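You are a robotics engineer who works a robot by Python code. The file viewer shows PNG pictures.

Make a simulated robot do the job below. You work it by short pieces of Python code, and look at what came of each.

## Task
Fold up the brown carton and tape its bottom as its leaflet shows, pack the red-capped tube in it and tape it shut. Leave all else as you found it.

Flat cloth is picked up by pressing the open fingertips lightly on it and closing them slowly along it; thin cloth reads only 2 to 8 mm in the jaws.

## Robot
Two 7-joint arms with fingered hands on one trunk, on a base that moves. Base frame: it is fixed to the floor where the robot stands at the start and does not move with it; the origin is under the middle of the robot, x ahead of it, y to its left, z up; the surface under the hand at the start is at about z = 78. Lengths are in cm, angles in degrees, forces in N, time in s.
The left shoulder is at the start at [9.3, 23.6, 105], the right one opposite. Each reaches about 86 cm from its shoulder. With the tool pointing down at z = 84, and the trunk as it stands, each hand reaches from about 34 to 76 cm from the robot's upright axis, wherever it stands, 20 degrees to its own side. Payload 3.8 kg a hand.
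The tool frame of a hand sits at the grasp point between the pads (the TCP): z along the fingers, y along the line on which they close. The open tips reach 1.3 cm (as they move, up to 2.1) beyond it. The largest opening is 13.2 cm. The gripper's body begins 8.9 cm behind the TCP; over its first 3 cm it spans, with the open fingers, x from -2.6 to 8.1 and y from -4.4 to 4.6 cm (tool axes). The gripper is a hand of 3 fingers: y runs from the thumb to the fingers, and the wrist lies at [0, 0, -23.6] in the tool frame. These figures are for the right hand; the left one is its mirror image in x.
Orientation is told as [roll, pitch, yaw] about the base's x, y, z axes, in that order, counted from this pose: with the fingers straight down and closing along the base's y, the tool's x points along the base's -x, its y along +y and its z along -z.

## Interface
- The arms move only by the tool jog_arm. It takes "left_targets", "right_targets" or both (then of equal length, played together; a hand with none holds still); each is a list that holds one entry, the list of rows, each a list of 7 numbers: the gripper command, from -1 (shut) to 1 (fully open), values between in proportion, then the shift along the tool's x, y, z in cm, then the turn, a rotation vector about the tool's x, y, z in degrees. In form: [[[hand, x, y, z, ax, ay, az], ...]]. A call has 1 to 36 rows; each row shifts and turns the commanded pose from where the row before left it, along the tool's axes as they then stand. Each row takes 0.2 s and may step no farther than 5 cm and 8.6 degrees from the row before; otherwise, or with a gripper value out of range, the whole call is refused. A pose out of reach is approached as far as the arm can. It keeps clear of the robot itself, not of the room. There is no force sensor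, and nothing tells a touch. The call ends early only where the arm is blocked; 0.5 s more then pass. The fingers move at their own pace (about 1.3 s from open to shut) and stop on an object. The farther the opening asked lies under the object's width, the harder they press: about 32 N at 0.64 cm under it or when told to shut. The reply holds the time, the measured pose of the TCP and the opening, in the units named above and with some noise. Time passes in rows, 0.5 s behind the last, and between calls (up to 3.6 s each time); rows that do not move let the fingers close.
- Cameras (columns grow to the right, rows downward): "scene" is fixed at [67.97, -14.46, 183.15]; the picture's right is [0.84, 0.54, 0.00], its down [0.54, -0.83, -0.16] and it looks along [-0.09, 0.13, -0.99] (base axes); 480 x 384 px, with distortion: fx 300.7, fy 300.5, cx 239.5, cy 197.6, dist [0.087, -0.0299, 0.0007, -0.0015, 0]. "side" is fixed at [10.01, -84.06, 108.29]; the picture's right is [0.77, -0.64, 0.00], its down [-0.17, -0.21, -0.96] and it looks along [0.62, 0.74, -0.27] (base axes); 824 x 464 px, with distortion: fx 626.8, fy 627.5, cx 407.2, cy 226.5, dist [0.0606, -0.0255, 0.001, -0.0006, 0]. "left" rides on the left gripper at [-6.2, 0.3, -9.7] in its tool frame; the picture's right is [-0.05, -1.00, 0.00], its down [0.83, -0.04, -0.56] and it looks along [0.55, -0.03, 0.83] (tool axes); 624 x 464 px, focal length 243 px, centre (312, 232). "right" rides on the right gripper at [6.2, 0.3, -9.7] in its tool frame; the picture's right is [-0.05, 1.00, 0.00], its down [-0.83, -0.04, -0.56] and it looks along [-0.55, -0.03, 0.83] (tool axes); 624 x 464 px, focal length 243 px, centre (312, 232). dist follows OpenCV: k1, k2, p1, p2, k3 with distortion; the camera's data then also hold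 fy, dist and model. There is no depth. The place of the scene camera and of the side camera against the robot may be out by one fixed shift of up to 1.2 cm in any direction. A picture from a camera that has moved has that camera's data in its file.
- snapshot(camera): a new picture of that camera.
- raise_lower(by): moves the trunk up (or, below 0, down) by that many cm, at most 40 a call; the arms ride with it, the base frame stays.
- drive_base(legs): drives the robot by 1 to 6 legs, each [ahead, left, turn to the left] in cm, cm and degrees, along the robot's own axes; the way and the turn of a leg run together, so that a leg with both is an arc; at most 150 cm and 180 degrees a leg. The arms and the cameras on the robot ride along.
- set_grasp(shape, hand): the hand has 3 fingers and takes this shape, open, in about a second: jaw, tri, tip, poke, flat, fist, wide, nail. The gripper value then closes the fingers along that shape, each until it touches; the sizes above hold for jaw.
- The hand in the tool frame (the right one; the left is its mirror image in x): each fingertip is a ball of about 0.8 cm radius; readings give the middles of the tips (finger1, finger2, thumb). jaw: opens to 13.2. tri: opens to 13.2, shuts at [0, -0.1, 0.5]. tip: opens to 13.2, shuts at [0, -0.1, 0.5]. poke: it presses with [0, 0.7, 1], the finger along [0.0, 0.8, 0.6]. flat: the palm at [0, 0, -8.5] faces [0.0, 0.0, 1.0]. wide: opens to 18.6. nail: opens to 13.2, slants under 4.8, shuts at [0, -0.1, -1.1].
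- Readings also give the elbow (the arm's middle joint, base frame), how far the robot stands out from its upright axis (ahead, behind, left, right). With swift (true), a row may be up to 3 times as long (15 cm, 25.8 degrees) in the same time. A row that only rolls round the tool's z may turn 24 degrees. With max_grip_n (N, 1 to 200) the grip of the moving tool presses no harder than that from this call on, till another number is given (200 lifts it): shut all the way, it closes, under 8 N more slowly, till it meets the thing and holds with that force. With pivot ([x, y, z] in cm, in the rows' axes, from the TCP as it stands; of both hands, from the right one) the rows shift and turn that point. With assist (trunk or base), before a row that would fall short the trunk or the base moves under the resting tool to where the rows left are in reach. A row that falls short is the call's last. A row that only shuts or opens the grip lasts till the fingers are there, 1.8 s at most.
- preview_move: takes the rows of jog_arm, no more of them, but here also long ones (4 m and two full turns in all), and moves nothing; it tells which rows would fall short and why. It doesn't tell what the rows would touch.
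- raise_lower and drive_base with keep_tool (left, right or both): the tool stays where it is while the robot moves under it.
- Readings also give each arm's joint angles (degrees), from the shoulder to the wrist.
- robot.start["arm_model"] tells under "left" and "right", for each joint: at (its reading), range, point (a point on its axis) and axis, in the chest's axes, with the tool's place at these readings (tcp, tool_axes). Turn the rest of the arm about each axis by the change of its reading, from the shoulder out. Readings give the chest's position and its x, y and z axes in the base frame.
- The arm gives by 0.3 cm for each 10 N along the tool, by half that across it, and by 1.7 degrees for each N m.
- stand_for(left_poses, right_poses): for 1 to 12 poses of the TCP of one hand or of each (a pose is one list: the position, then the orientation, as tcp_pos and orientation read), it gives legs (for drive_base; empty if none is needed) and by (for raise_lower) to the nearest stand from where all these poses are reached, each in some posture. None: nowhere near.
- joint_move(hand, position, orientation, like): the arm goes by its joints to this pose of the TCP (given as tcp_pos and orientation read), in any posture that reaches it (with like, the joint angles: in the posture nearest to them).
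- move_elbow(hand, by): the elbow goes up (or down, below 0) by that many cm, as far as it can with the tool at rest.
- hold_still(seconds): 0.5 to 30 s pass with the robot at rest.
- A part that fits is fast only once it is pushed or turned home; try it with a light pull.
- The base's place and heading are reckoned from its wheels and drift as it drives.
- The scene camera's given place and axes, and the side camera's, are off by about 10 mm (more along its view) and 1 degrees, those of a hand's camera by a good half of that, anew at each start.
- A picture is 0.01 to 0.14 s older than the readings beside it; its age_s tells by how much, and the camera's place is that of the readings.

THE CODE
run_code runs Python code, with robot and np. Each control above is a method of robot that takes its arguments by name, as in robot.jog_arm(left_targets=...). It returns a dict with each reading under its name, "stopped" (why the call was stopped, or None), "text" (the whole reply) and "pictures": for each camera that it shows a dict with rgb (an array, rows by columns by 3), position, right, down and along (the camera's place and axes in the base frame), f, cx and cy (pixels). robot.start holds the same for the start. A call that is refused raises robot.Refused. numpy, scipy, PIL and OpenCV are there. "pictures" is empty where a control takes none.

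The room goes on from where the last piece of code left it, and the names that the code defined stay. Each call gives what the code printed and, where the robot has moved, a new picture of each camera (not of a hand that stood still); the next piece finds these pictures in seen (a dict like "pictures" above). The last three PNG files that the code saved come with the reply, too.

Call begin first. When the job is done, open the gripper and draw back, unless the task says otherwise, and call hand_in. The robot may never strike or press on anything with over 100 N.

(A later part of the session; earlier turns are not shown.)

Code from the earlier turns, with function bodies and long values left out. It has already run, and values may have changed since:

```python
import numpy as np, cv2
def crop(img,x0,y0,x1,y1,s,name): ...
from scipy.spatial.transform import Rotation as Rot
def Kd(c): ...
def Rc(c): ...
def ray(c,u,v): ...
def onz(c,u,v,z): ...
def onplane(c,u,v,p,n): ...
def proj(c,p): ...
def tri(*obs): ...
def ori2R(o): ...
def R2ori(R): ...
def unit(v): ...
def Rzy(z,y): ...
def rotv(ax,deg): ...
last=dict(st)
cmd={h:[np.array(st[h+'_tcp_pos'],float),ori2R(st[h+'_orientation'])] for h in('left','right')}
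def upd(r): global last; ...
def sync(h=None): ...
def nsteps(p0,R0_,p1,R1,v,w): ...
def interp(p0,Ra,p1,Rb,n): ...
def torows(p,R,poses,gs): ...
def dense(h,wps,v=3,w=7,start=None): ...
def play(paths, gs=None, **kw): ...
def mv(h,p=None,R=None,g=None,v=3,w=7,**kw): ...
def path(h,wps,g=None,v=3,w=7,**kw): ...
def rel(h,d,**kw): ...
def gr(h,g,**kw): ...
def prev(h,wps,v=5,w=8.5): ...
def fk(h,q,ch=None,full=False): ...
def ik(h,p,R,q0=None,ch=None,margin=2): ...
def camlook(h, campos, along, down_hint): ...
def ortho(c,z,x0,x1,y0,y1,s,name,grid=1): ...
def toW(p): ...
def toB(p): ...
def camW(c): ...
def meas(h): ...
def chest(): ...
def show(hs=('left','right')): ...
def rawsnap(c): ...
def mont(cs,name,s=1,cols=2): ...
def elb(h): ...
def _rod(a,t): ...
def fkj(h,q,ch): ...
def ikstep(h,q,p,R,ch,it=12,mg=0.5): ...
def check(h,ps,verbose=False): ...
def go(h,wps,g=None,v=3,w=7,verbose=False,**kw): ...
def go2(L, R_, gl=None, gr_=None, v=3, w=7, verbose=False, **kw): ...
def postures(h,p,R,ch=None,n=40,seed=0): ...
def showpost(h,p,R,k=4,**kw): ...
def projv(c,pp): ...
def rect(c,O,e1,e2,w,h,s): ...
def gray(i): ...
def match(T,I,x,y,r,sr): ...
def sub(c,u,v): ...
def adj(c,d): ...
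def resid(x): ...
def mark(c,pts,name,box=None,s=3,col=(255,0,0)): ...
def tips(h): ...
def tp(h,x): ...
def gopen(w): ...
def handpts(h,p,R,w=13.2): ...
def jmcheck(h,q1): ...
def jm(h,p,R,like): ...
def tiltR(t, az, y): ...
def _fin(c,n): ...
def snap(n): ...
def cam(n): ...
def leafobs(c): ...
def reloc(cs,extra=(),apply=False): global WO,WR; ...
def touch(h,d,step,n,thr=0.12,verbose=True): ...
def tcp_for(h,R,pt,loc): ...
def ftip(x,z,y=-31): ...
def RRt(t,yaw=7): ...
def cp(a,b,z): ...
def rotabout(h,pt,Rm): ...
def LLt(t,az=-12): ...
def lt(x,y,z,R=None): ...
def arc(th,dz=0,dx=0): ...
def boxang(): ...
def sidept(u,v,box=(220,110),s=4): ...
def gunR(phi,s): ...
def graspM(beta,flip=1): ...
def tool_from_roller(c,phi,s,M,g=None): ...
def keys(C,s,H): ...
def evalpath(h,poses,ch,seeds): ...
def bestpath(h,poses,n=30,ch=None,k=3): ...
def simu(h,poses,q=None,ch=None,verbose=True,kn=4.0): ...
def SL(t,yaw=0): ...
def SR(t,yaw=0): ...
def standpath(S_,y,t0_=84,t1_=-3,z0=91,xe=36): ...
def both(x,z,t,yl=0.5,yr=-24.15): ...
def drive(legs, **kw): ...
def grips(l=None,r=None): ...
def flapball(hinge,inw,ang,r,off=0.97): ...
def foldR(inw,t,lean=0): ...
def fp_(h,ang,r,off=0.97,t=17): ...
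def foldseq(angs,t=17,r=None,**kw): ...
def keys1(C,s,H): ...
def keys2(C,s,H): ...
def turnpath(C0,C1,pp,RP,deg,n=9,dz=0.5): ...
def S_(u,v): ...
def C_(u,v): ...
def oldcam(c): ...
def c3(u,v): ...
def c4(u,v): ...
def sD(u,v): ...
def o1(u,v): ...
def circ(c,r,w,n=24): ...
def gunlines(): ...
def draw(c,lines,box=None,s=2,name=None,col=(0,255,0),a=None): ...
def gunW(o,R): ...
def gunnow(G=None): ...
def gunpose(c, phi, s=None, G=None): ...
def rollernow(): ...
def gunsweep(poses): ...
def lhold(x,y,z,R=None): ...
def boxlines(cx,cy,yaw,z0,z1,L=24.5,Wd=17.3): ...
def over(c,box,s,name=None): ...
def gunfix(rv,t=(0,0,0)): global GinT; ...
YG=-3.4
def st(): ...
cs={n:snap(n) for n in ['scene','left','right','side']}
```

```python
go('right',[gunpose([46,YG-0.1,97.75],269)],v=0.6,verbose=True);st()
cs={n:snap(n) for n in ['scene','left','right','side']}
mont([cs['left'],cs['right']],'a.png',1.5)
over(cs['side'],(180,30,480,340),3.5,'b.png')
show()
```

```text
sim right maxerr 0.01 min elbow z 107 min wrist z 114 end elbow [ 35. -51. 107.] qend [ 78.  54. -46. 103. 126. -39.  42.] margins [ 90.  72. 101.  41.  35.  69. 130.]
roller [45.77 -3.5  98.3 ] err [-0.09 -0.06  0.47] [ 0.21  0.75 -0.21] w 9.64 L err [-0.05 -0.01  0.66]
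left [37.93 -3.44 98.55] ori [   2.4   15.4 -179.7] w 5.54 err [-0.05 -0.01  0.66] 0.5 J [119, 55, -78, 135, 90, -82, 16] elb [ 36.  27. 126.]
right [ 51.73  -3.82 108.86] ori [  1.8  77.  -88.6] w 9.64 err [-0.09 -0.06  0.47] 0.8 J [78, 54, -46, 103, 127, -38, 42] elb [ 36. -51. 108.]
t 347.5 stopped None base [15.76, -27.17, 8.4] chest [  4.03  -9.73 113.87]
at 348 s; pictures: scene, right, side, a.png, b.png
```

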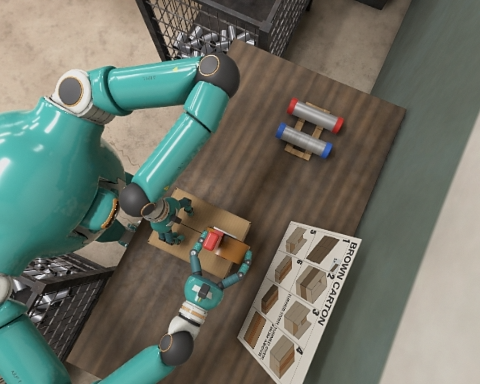

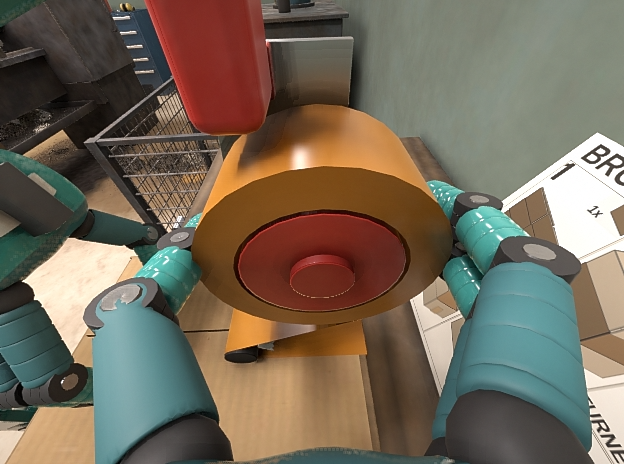

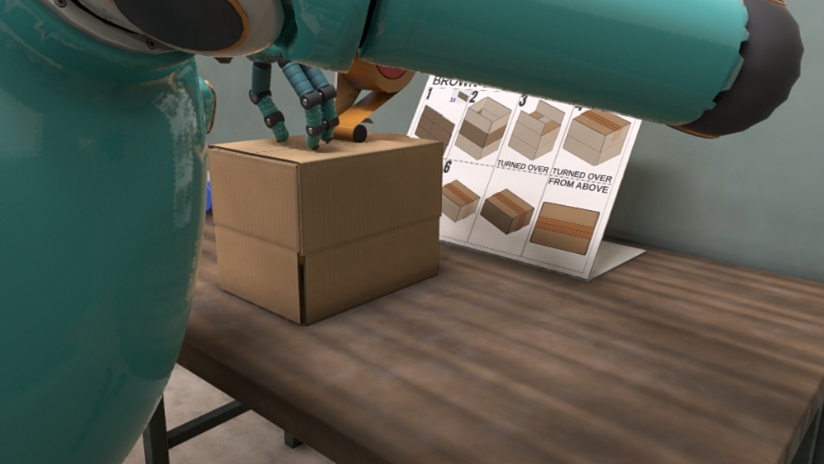

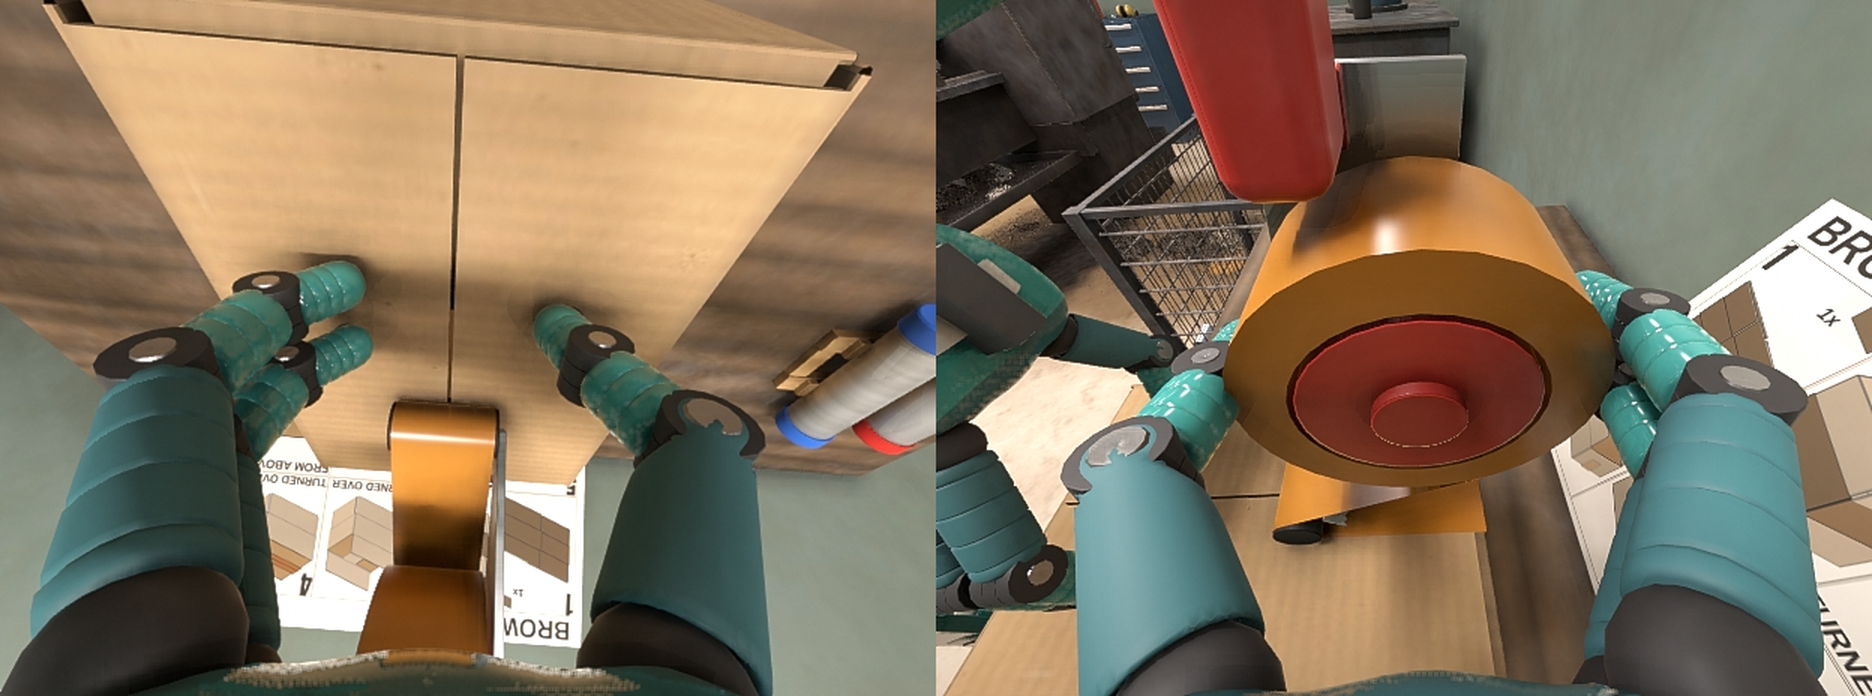

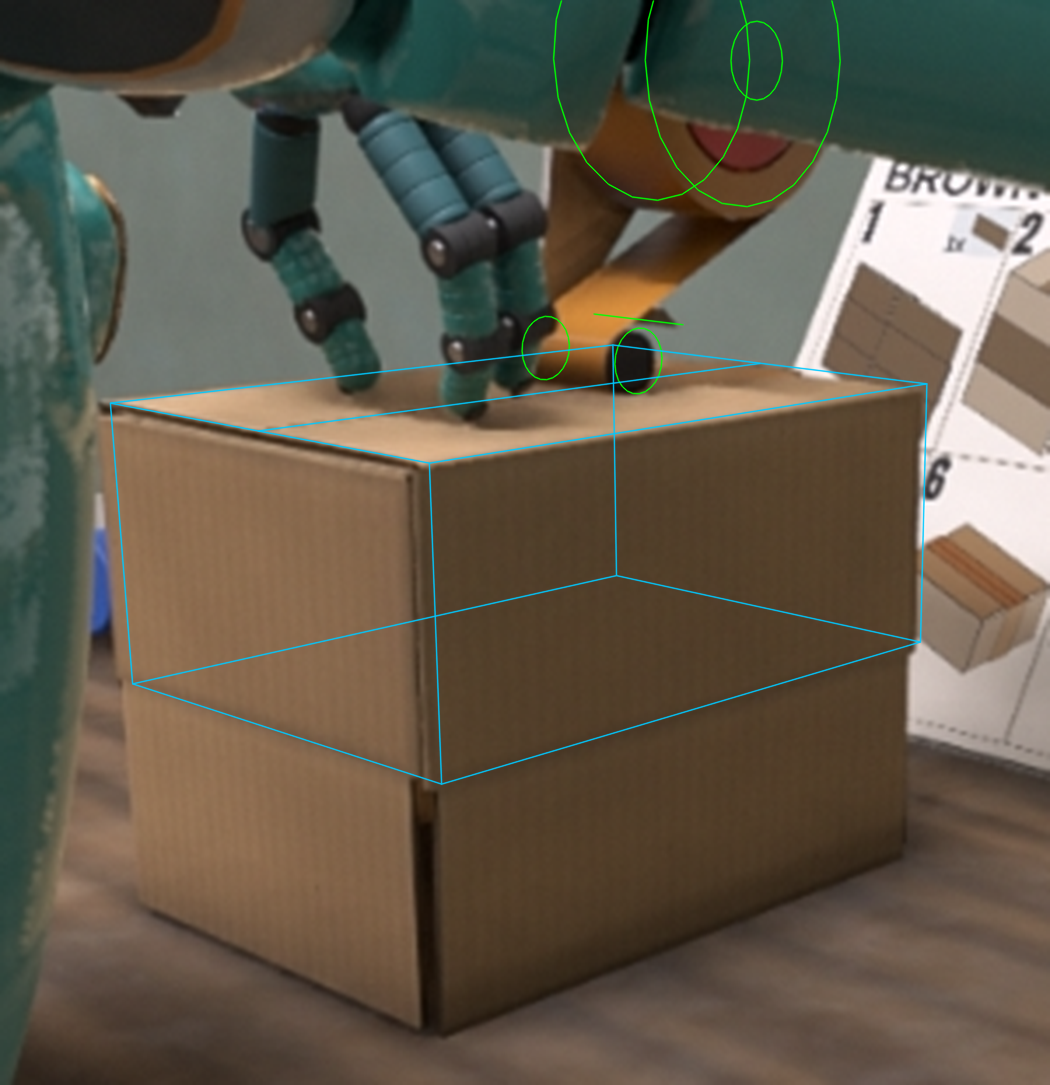

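```python
ch=chest();print(ch)
def simdrive(h,dx,dy=0,n=12,q=None,pose=None):
    ch=chest();p,R=pose or cmd[h]
    ps=[(p-np.array([dx,dy,0])*k/n,R) for k in range(1,n+1)]
    return simu(h,ps,q=q)
XB=30.7 # near wall
def phase2(XB,top=97.75,yg=-3.5,z1=90.6):
    w=[gunpose([XB+9,yg,top],252),gunpose([XB+3,yg,top],228),gunpose([XB+0.6,yg,top],220),
       gunpose([XB-0.1,yg,top-0.3],218),gunpose([XB-0.5,yg,top-0.9],216),gunpose([XB-0.55,yg,top-1.8],215),gunpose([XB-0.55,yg,z1],215)]
    return w
for dx in (-16,-19,-22):
    print('dx',dx)
    o=simdrive('right',dx)
    c2=(ch[0]+[dx,0,0],ch[1])
    ps=dense('right',phase2(XB)+[gunpose([XB-1.3,-3.5,91],245)],1,4)
    o2=simu('right',ps,q=o['q'],ch=c2)
    RL2=rotv([1,0,0],-22)@SL(15)
    o=simdrive('left',dx,pose=(np.array([44,3.3,98]),RL2))
gunsweep(ps);print(RL2)
print({k:last[k] for k in last if 'stand' in k or 'out' in k})
```

```text
(array([  4.03,  -9.73, 113.87]), array([[ 0.95, -0.02,  0.31],
       [ 0.02,  1.  ,  0.01],
       [-0.31,  0.  ,  0.95]]))
dx -16
sim right maxerr 0.00 min elbow z 107 min wrist z 114 end elbow [ 40. -39. 109.] qend [ 92.  33. -43.  48. 134. -65.  17.] margins [ 78.  56. 101.  45.  30.  50. 132.]
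sim right maxerr 0.02 min elbow z 103 min wrist z 105 end elbow [ 16. -54. 107.] qend [ 74.  61. -57. 119. 116. -19.  26.] margins [ 80.  58.  77.   9.  31.  53. 121.]
sim left maxerr 0.02 min elbow z 119 min wrist z 119 end elbow [ 33.  34. 119.] qend [103.  65. -75.  96.  99. -62. -35.] margins [ 67.  67.  72.  14.  65.  53. 137.]
dx -19
sim right maxerr 0.01 min elbow z 107 min wrist z 114 end elbow [ 41. -32. 113.] qend [100.  25. -43.  22. 135. -76.   7.] margins [ 70.  48. 101.  20.  29.  39. 133.]
sim right maxerr 0.02 min elbow z 105 min wrist z 105 end elbow [ 14. -53. 106.] qend [ 73.  58. -53. 112. 120. -24.  20.] margins [ 74.  52.  84.  14.  30.  45. 134.]
sim left maxerr 0.00 min elbow z 119 min wrist z 119 end elbow [ 35.  32. 119.] qend [103.  61. -75.  87. 100. -64. -40.] margins [ 67.  67.  72.  14.  64.  51. 132.]
dx -22
sim right maxerr 2.62 min elbow z 107 min wrist z 114 end elbow [ 41. -28. 115.] qend [107.  18. -44.   2. 137. -82.  -0.] margins [ 63.  41. 101.   0.  27.  33. 133.]
sim right maxerr 21.87 min elbow z 108 min wrist z 97 end elbow [ 19. -28. 112.] qend [ 99.  13.   2.   2.  94. -93. -31.] margins [ 62.  34. 102.   0.  26.  20. 103.]
sim left maxerr 0.00 min elbow z 118 min wrist z 119 end elbow [ 36.  30. 118.] qend [104.  57. -74.  78. 102. -65. -45.] margins [ 66.  67.  72.  15.  62.  50. 127.]
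gun box [ 7.5 -6.4 89.2] [ 56.2  -1.1 127.4]
[[ 0.97  0.    0.26]
 [ 0.1  -0.93 -0.36]
 [ 0.24  0.37 -0.9 ]]
{'stands out': [57.0, 28.0, 42.1, 49.1], "right joints allow a turn about the tool's z of": [160.0, -220.0], 'right hand out of reach, approached as far as the arm can': 'row 1', "left joints allow a turn about the tool's z of": [180.0, -150.0]}
at 348 s; pictures: none, as the robot has not moved
```

```python
p,R=cmd['left']
go('left',[(p+[0,0,1.5],R)],v=0.5)
go('left',[(p+[-1,0,4.5],R),(np.array([37,8,103]),RL2)],v=2,verbose=True)
gr('left',-1)
st();tips() if False else None
print(last['left_fingertips'])
cs={n:snap(n) for n in ['scene','left','right','side']}
over(cs['side'],(180,30,480,340),3.5,'b.png')
print('chest front',tri((cs['scene'],131,226),(cs['side'],215,105)))
```

```text
sim left maxerr 0.02 min elbow z 118 min wrist z 124 end elbow [ 20.  44. 119.] qend [ 73.  91. -27. 143. 104. -74. -13.] margins [ 47.  56.  71.   1.  60.  30. 156.]
roller [45.84 -3.38 97.88] err [-0.01  0.12  0.04] [0.1  0.84 0.18] w 9.64 L err [ 0.14 -0.01  0.05]
[[-1.22, 0.48, 0.56], [1.28, 0.63, 0.47], [-0.05, -0.57, 0.36]]
chest front (array([ 25.22,  -8.5 , 102.71]), [1.47, 1.47])
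at 353 s; pictures: scene, right, left, side, b.png
```

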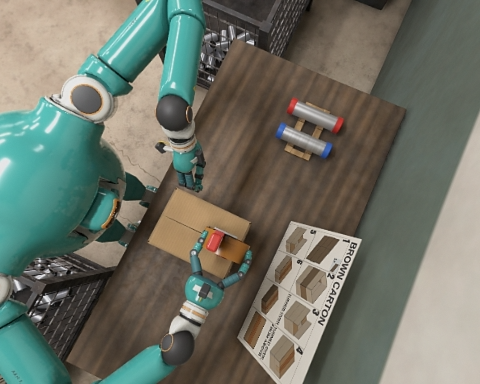

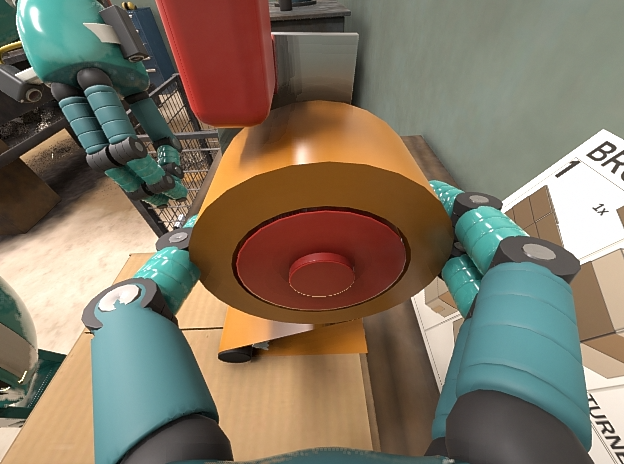

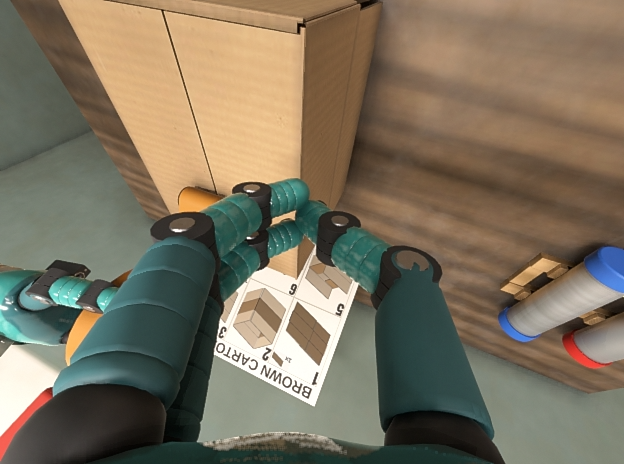

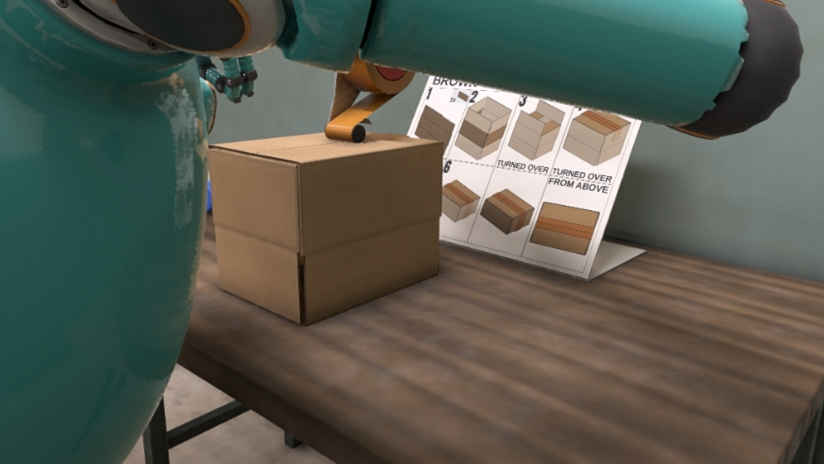

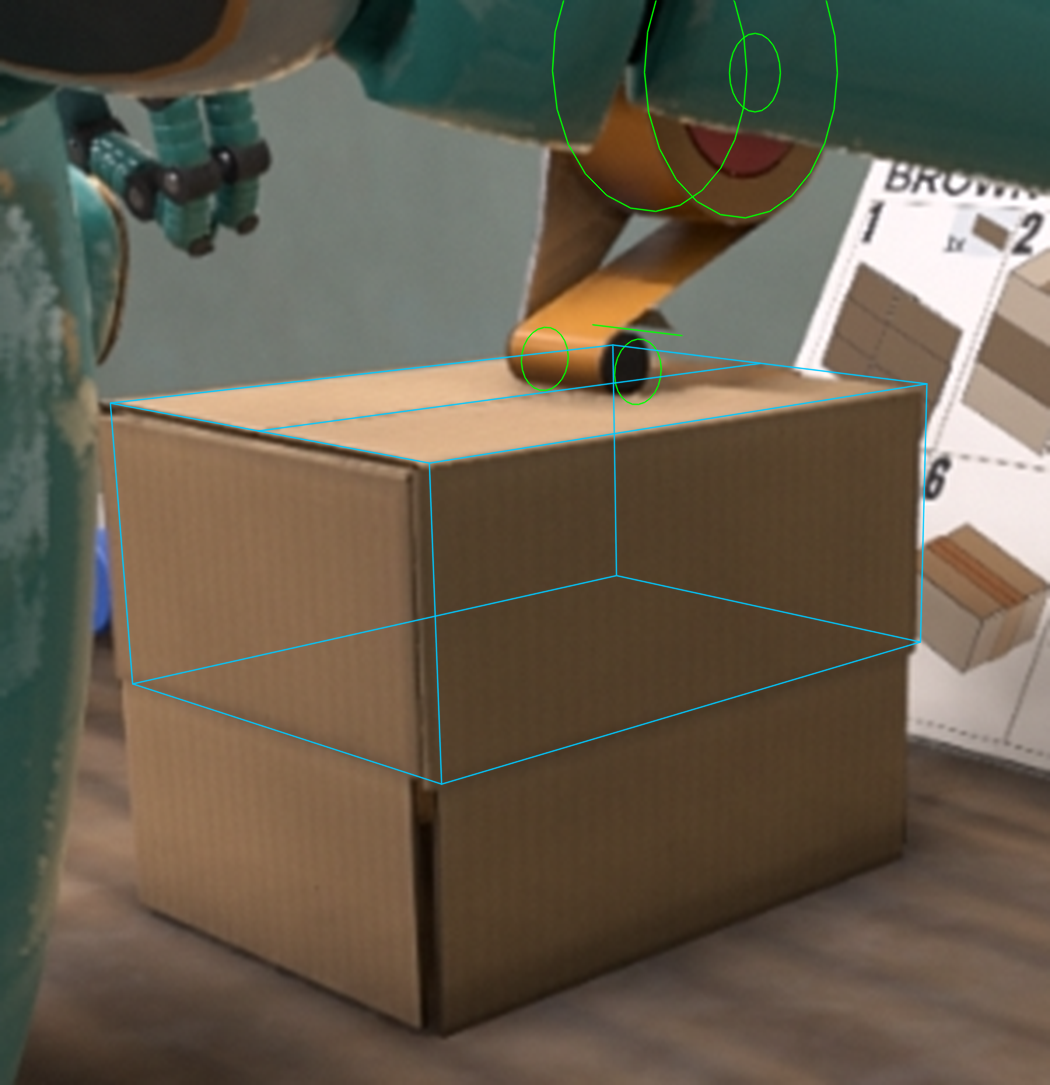

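```python
old={h:[cmd[h][0].copy(),cmd[h][1].copy()] for h in cmd}
r=drive([[-14,0,0]],keep_tool='both')
show();print(rollernow())
cs={n:snap(n) for n in ['scene','left','right','side']}
reloc([cs['left'],cs['right']])
over(cs['side'],(180,30,480,340),3.5,'b.png')
over(cs['right'],(130,100,480,464),2.5,'c.png')
```

```text
left [ 37.12   7.99 103.02] ori [  22.7   13.8 -174.4] w 0.0 err [0. 0. 0.] 0.0 J [87, 78, -47, 115, 98, -76, -28] elb [ 13.  40. 117.]
right [ 51.81  -3.67 108.47] ori [  2.5  76.8 -87.5] w 9.64 err [0. 0. 0.] 0.0 J [89, 37, -44, 58, 133, -61, 22] elb [ 26. -41. 108.]
t 356.7 stopped None base [2.05, -29.41, 8.3] chest [ -9.79  -9.97 113.84]
[45.88 -3.43 97.89]
reloc n 27 dx,dy,dyaw,dz [ 0.89 -2.28  1.53  0.13] res 0.61
at 357 s; pictures: scene, side, b.png, c.png
```

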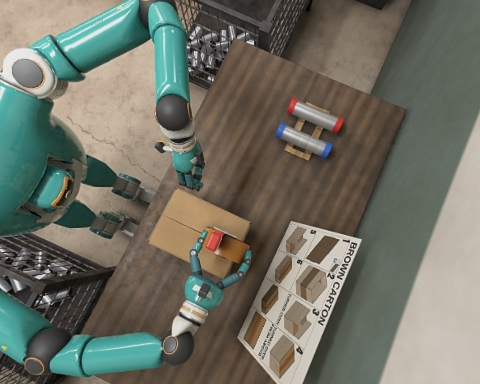

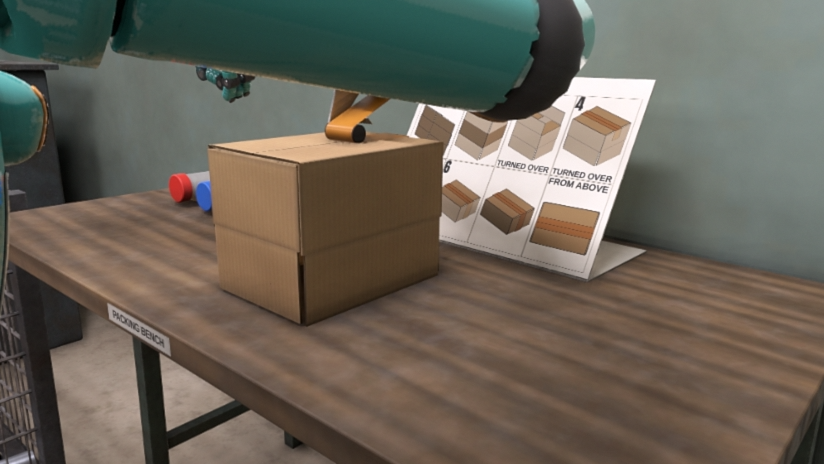

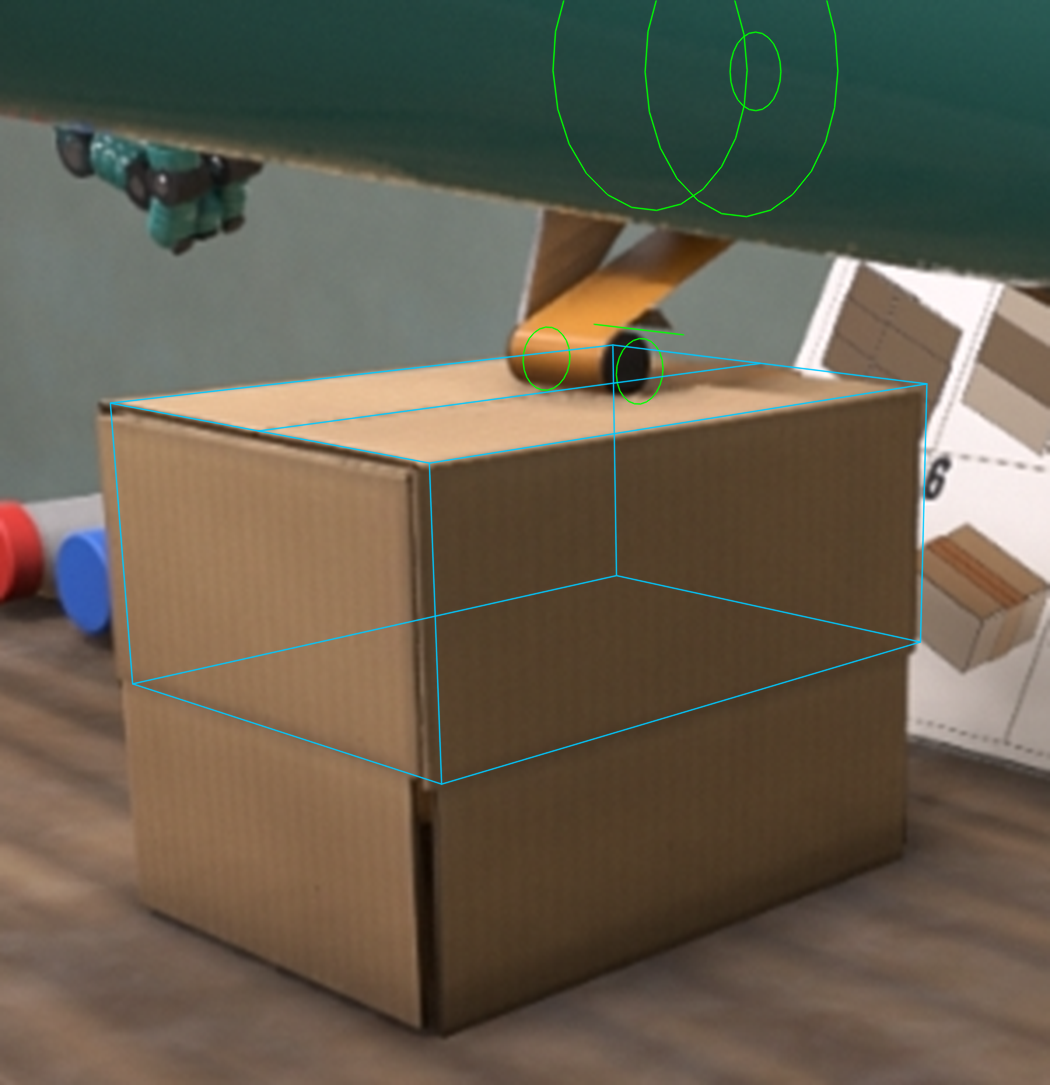

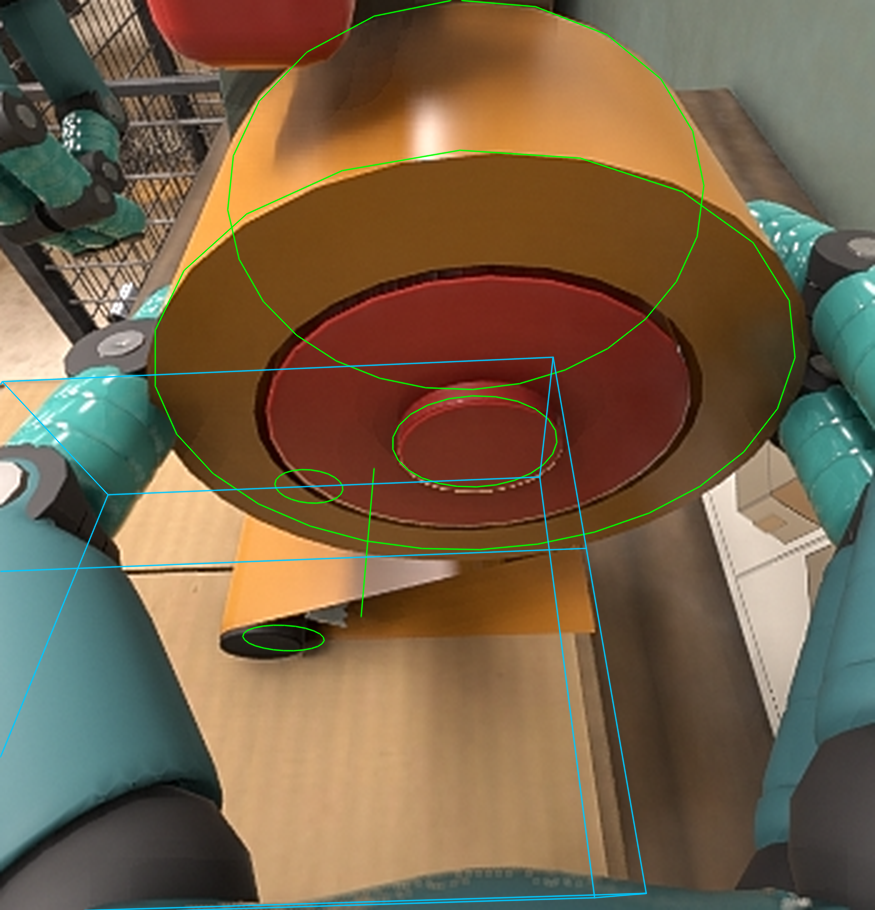

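```python
gunfix([0,0,-3.0])
print(rollernow())
RL2=rotv([1,0,0],-28)@SL(10)
F=np.array(last['left_fingertips']);dz=(F@RL2.T)[:,2];print(dz)
zc=96.9+0.85-dz.min()
go('left',[(np.array([43,3.6,zc+2.5]),RL2),(np.array([43,3.4,zc+0.5]),RL2)],v=2,verbose=True)
st()
for d in (0,-0.35,-0.7):
    go('left',[(np.array([43,3.4,zc+d]),RL2)],v=0.5);st()
cs={n:snap(n) for n in ['scene','left','right','side']}
over(cs['side'],(180,30,480,340),3.5,'b.png')
over(cs['scene'],(140,170,330,320),5,'c.png')
```

```text
[45.33 -3.43 98.22]
[-0.38  0.03  0.12]
sim left maxerr 0.01 min elbow z 113 min wrist z 119 end elbow [ 18.  35. 113.] qend [ 86.  65. -51.  99.  98. -73. -36.] margins [ 82.  72.  96.  33.  64.  39. 136.]
roller [45.28 -3.44 98.22] err [-0.05  0.01  0.  ] [-0.    0.05  0.09] w 9.64 L err [-0.04  0.13 -0.05]
roller [45.27 -3.41 98.23] err [-0.06  0.01  0.01] [ 0.1   0.03 -0.  ] w 9.64 L err [0.19 0.09 0.15]
roller [45.22 -3.46 98.2 ] err [-0.11 -0.01 -0.02] [-0.1 -0.  -0. ] w 9.64 L err [0.19 0.05 0.49]
roller [45.2  -3.48 98.19] err [-0.12 -0.02 -0.04] [-0.    0.07  0.19] w 9.64 L err [0.01 0.01 0.83]
at 360 s; pictures: scene, left, side, b.png, c.png
```

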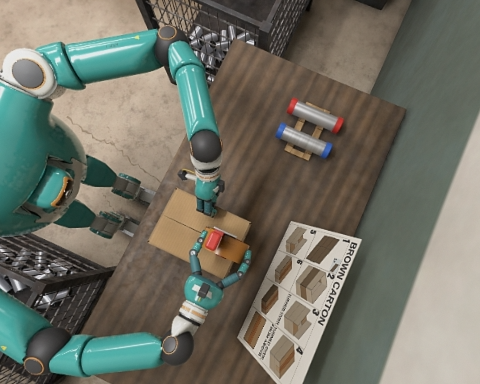

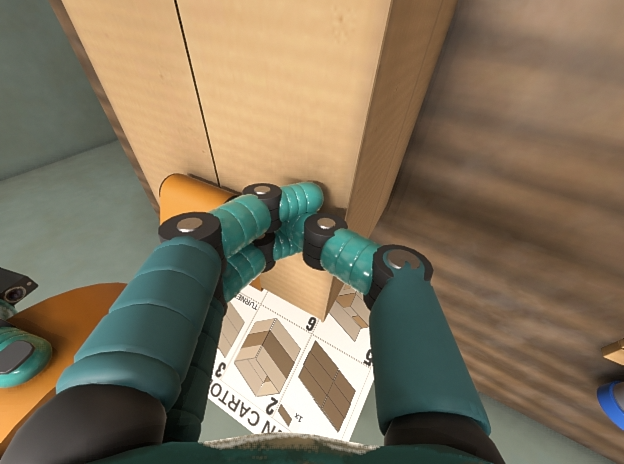

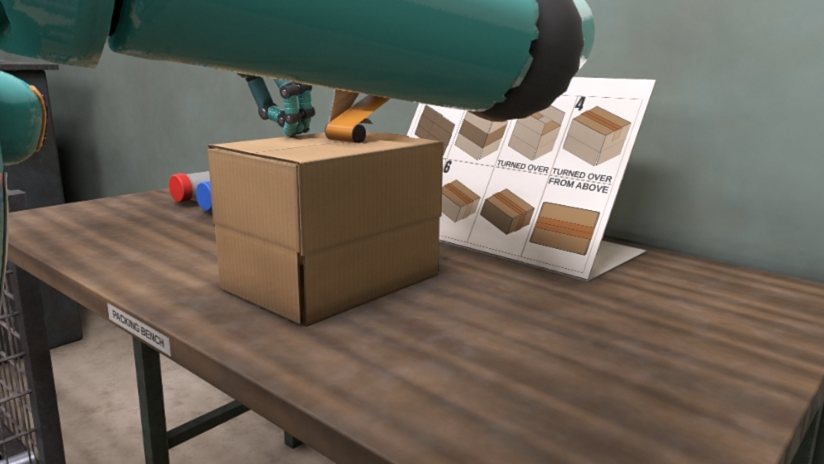

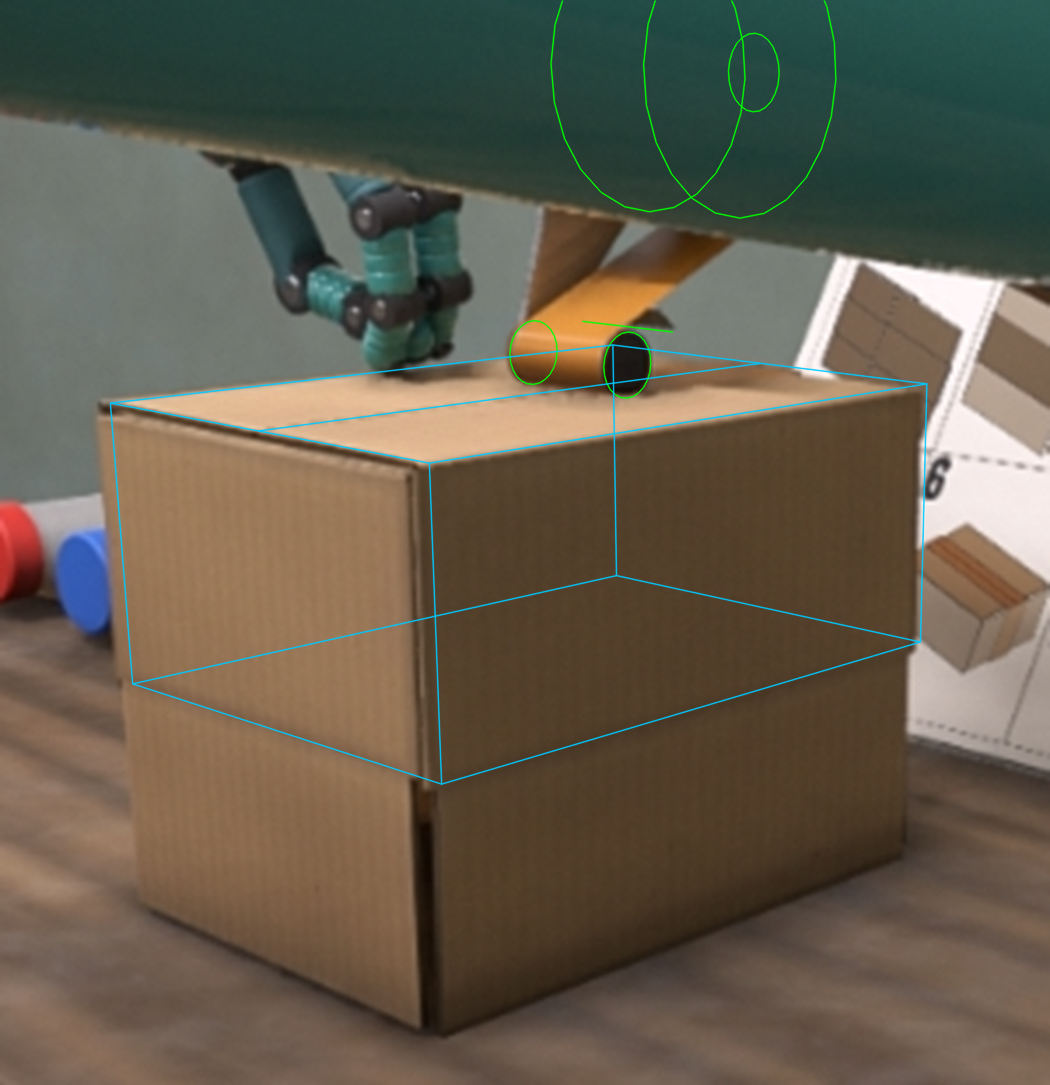

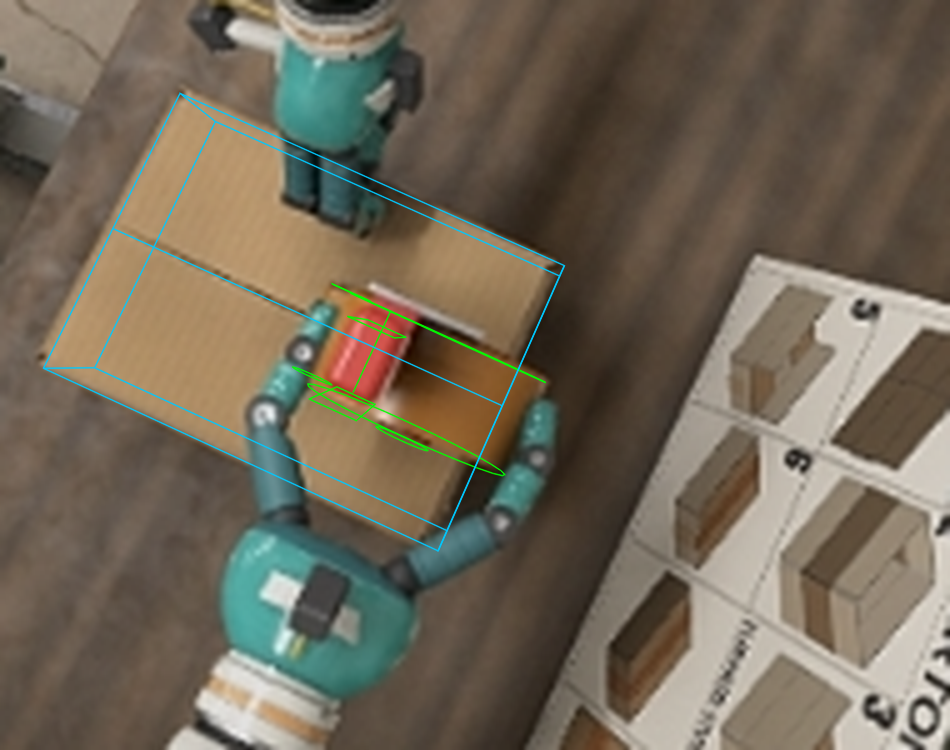

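```python
BX=[42.9,-3.4,0.5,86.75,96.95]
p,R=cmd['left'];go('left',[(p+[0,0,0.1],R)],v=.5)
o,Rg_=gunnow();print('phi',np.degrees(np.arctan2(Rg_[2,0],-Rg_[0,0]))%360,Rg_[:,2])
go('right',[gunpose([44,-3.45,98.0],263),gunpose([38,-3.5,97.95],250)],v=0.6,w=2,verbose=True);st()
cs={n:snap(n) for n in ['scene','left','right','side']}
over(cs['side'],(180,30,480,340),3.5,'b.png')
over(cs['right'],(130,100,480,464),2.5,'c.png')
```

```text
phi 272.70109899617177 [ 0. -1. -0.]
sim right maxerr 0.02 min elbow z 107 min wrist z 114 end elbow [ 22. -51. 107.] qend [ 78.  53. -44. 102. 120. -36.  27.] margins [ 82.  61. 103.  42.  31.  56. 145.]
roller [38.   -3.5  98.31] err [ 0.03 -0.05  0.36] [ 0.25  0.15 -0.01] w 9.64 L err [0.01 0.02 0.73]
at 365 s; pictures: scene, right, side, b.png, c.png
```

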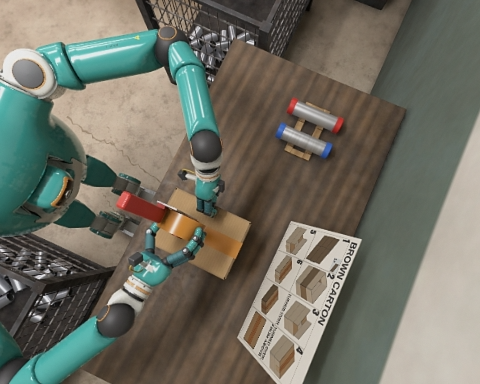

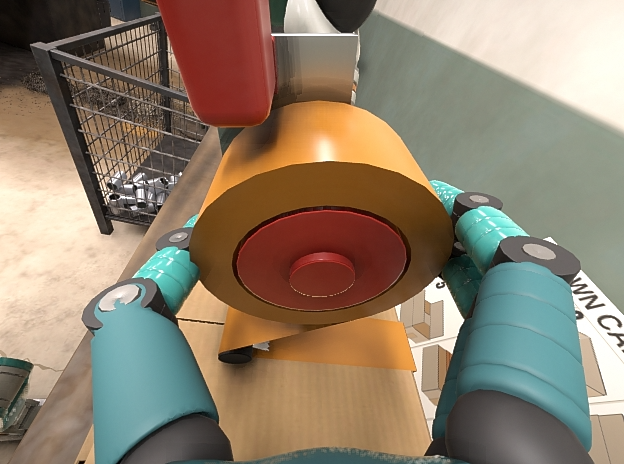

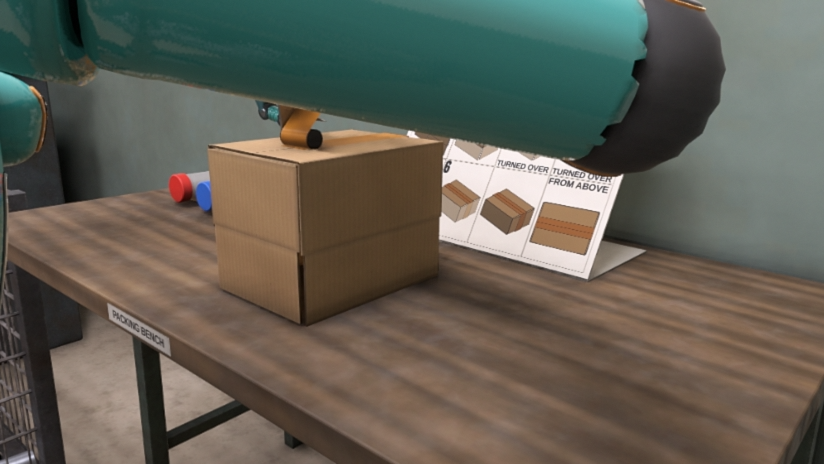

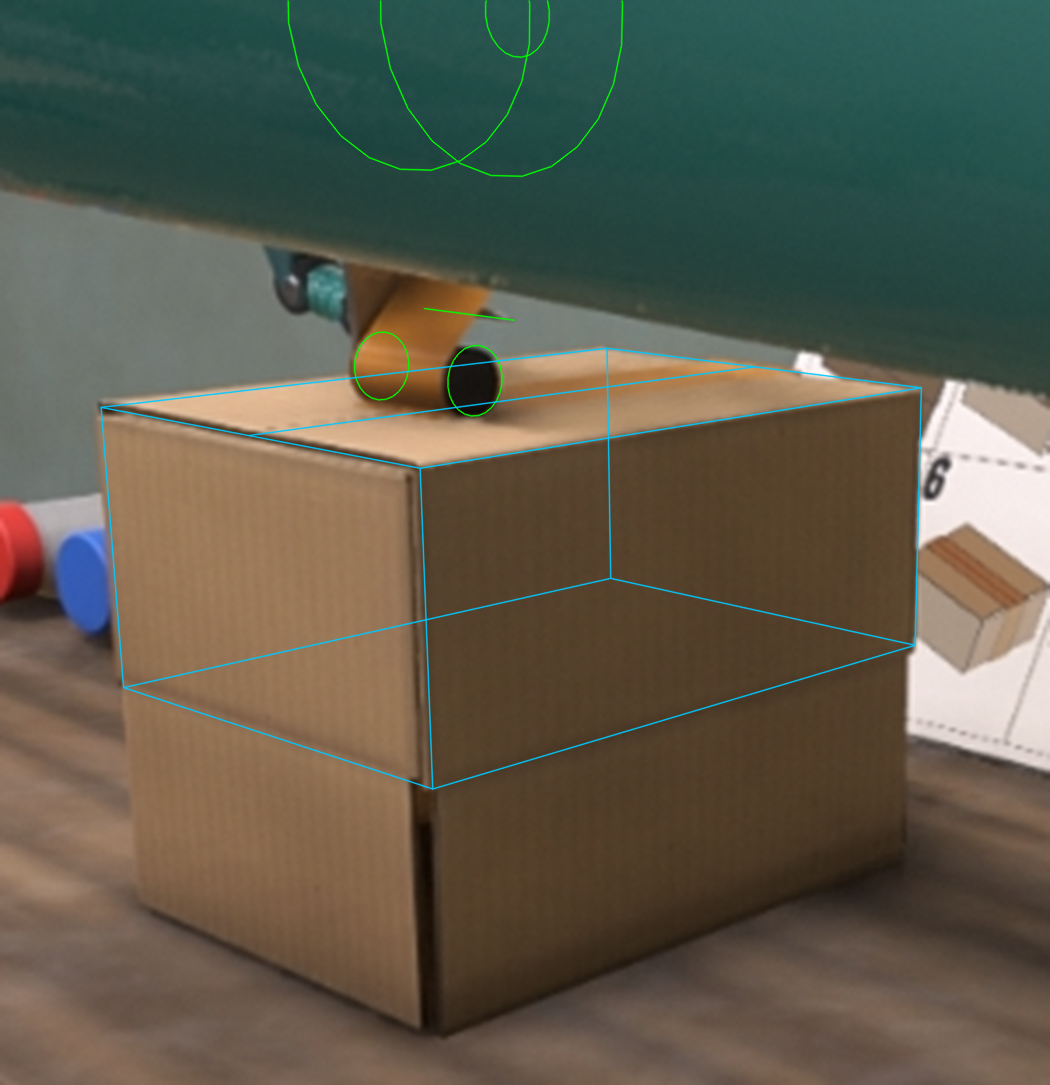

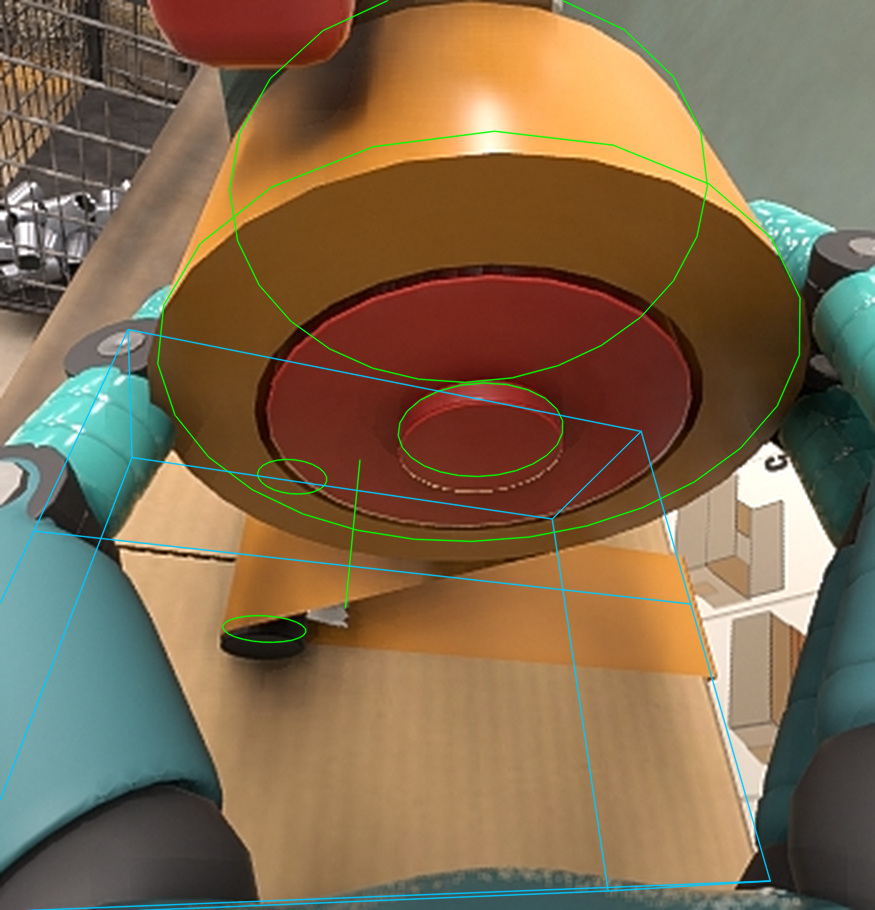

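```python
for uv in [(86,150),(70,112),(45,165),(30,190),(20,215),(72,190)]:
    print(uv,[onz(cs['scene'],*uv,z).round(1) for z in (100,110,120,130)])
ch=chest();XB=30.5
def phase3(XB,top=97.95,yg=-3.5,z1=90.8):
    w=[gunpose([XB+3.5,yg,top],230),gunpose([XB+0.9,yg,top],220),
       gunpose([XB+0.0,yg,top-0.3],218),gunpose([XB-0.5,yg,top-0.9],216),gunpose([XB-0.6,yg,top-1.8],215),gunpose([XB-0.6,yg,z1],215)]
    return w
for dx in (-8,-10,-12):
    print('dx',dx)
    o=simdrive('right',dx)
    c2=(ch[0]+[dx,0,0],ch[1])
    ps=dense('right',phase3(XB)+[gunpose([XB-1.3,-3.5,91],245)],1,4)
    o2=simu('right',ps,q=o['q'],ch=c2)
    o=simdrive('left',dx)
gunsweep(ps);
```

```text
(86, 150) [array([  4.2,   4.3, 100. ]), array([ 10.4,   3.7, 110. ]), array([ 16.5,   3.1, 120. ]), array([ 22.7,   2.5, 130. ])]
(70, 112) [array([ -5.1,  12.3, 100. ]), array([  2.1,  10.8, 110. ]), array([  9.4,   9.2, 120. ]), array([ 16.7,   7.6, 130. ])]
(45, 165) [array([ -3.7,  -4.2, 100. ]), array([  3.4,  -3.8, 110. ]), array([ 10.5,  -3.3, 120. ]), array([ 17.6,  -2.9, 130. ])]
(30, 190) [array([ -3.8, -12. , 100. ]), array([  3.3, -10.6, 110. ]), array([ 10.4,  -9.3, 120. ]), array([ 17.5,  -7.9, 130. ])]
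(20, 215) [array([ -2.6, -19. , 100. ]), array([  4.4, -16.8, 110. ]), array([ 11.3, -14.6, 120. ]), array([ 18.3, -12.4, 130. ])]
(72, 190) [array([  6.3,  -7.3, 100. ]), array([ 12.2,  -6.5, 110. ]), array([ 18.1,  -5.8, 120. ]), array([ 24.,  -5., 130.])]
dx -8
sim right maxerr 0.02 min elbow z 106 min wrist z 115 end elbow [ 24. -46. 107.] qend [ 82.  43. -40.  80. 124. -48.  14.] margins [ 88.  66. 104.  43.  40.  67. 146.]
sim right maxerr 0.02 min elbow z 102 min wrist z 105 end elbow [ 12. -52. 103.] qend [ 70.  52. -46. 106. 116. -31.  17.] margins [ 89.  67.  97.  20.  41.  68. 150.]
sim left maxerr 0.02 min elbow z 112 min wrist z 118 end elbow [ 22.  30. 112.] qend [ 91.  54. -52.  75.  97. -76. -50.] margins [ 79.  77.  95.  47.  67.  39. 122.]
dx -10
sim right maxerr 0.00 min elbow z 106 min wrist z 115 end elbow [ 25. -44. 107.] qend [ 84.  41. -40.  73. 125. -51.  11.] margins [ 86.  64. 104.  44.  39.  64. 146.]
sim right maxerr 0.02 min elbow z 100 min wrist z 105 end elbow [ 10. -50. 102.] qend [ 70.  50. -44. 101. 117. -34.  15.] margins [ 87.  65. 101.  24.  40.  66. 157.]
sim left maxerr 0.02 min elbow z 112 min wrist z 118 end elbow [ 23.  28. 113.] qend [ 93.  50. -53.  68.  97. -77. -53.] margins [ 77.  73.  94.  48.  67.  38. 119.]
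dx -12
sim right maxerr 0.00 min elbow z 106 min wrist z 115 end elbow [ 25. -42. 107.] qend [ 86.  38. -39.  66. 126. -55.   7.] margins [ 84.  61. 104.  44.  38.  60. 146.]
sim right maxerr 0.02 min elbow z 99 min wrist z 105 end elbow [  9. -49. 102.] qend [ 71.  47. -43.  96. 119. -37.  12.] margins [ 85.  62. 104.  29.  39.  62. 160.]
sim left maxerr 0.00 min elbow z 112 min wrist z 118 end elbow [ 24.  26. 113.] qend [ 95.  47. -53.  60.  97. -78. -58.] margins [ 75.  70.  94.  48.  67.  37. 114.]
gun box [ 7.2 -6.4 89.3] [ 44.4  -1.1 126.8]
at 365 s; pictures: none, as the robot has not moved
```

```python
def drivekeep(legs,keep='both'):
    old={h:[cmd[h][0].copy(),cmd[h][1].copy()] for h in cmd};m0={h:meas(h) for h in cmd}
    r=drive(legs,keep_tool=keep)
    for h in (('left','right') if keep=='both' else (keep,)):
        p,R=meas(h);print(h,'moved',(p-m0[h][0]).round(2),'vs old cmd',(p-old[h][0]).round(2))
    return old
old=drivekeep([[-12,0,0]])
show();print(rollernow())
cs={n:snap(n) for n in ['scene','left','right','side']}
over(cs['side'],(180,30,480,340),3.5,'b.png')
mont([cs['left'],cs['right']],'a.png',1.5)
```

```text
left moved [-0.11  0.04 -0.03] vs old cmd [-0.09  0.06  0.7 ]
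right moved [-0.31  0.13 -0.08] vs old cmd [-0.28  0.08  0.28]
left [42.91  3.46 98.23] ori [  28.5    9.2 -175. ] w 0.0 err [0. 0. 0.] 0.0 J [95, 47, -53, 60, 97, -79, -58] elb [ 12.  27. 113.]
right [ 39.76  -3.68 110.18] ori [ 62.1  63.5 -30.7] w 9.58 err [0. 0. 0.] 0.0 J [86, 38, -39, 66, 125, -54, 8] elb [ 13. -42. 107.]
t 367.6 stopped None base [-9.79, -30.95, 8.3] chest [-21.94 -10.15 113.61]
[37.73 -3.42 98.22]
at 368 s; pictures: scene, side, b.png, a.png
```

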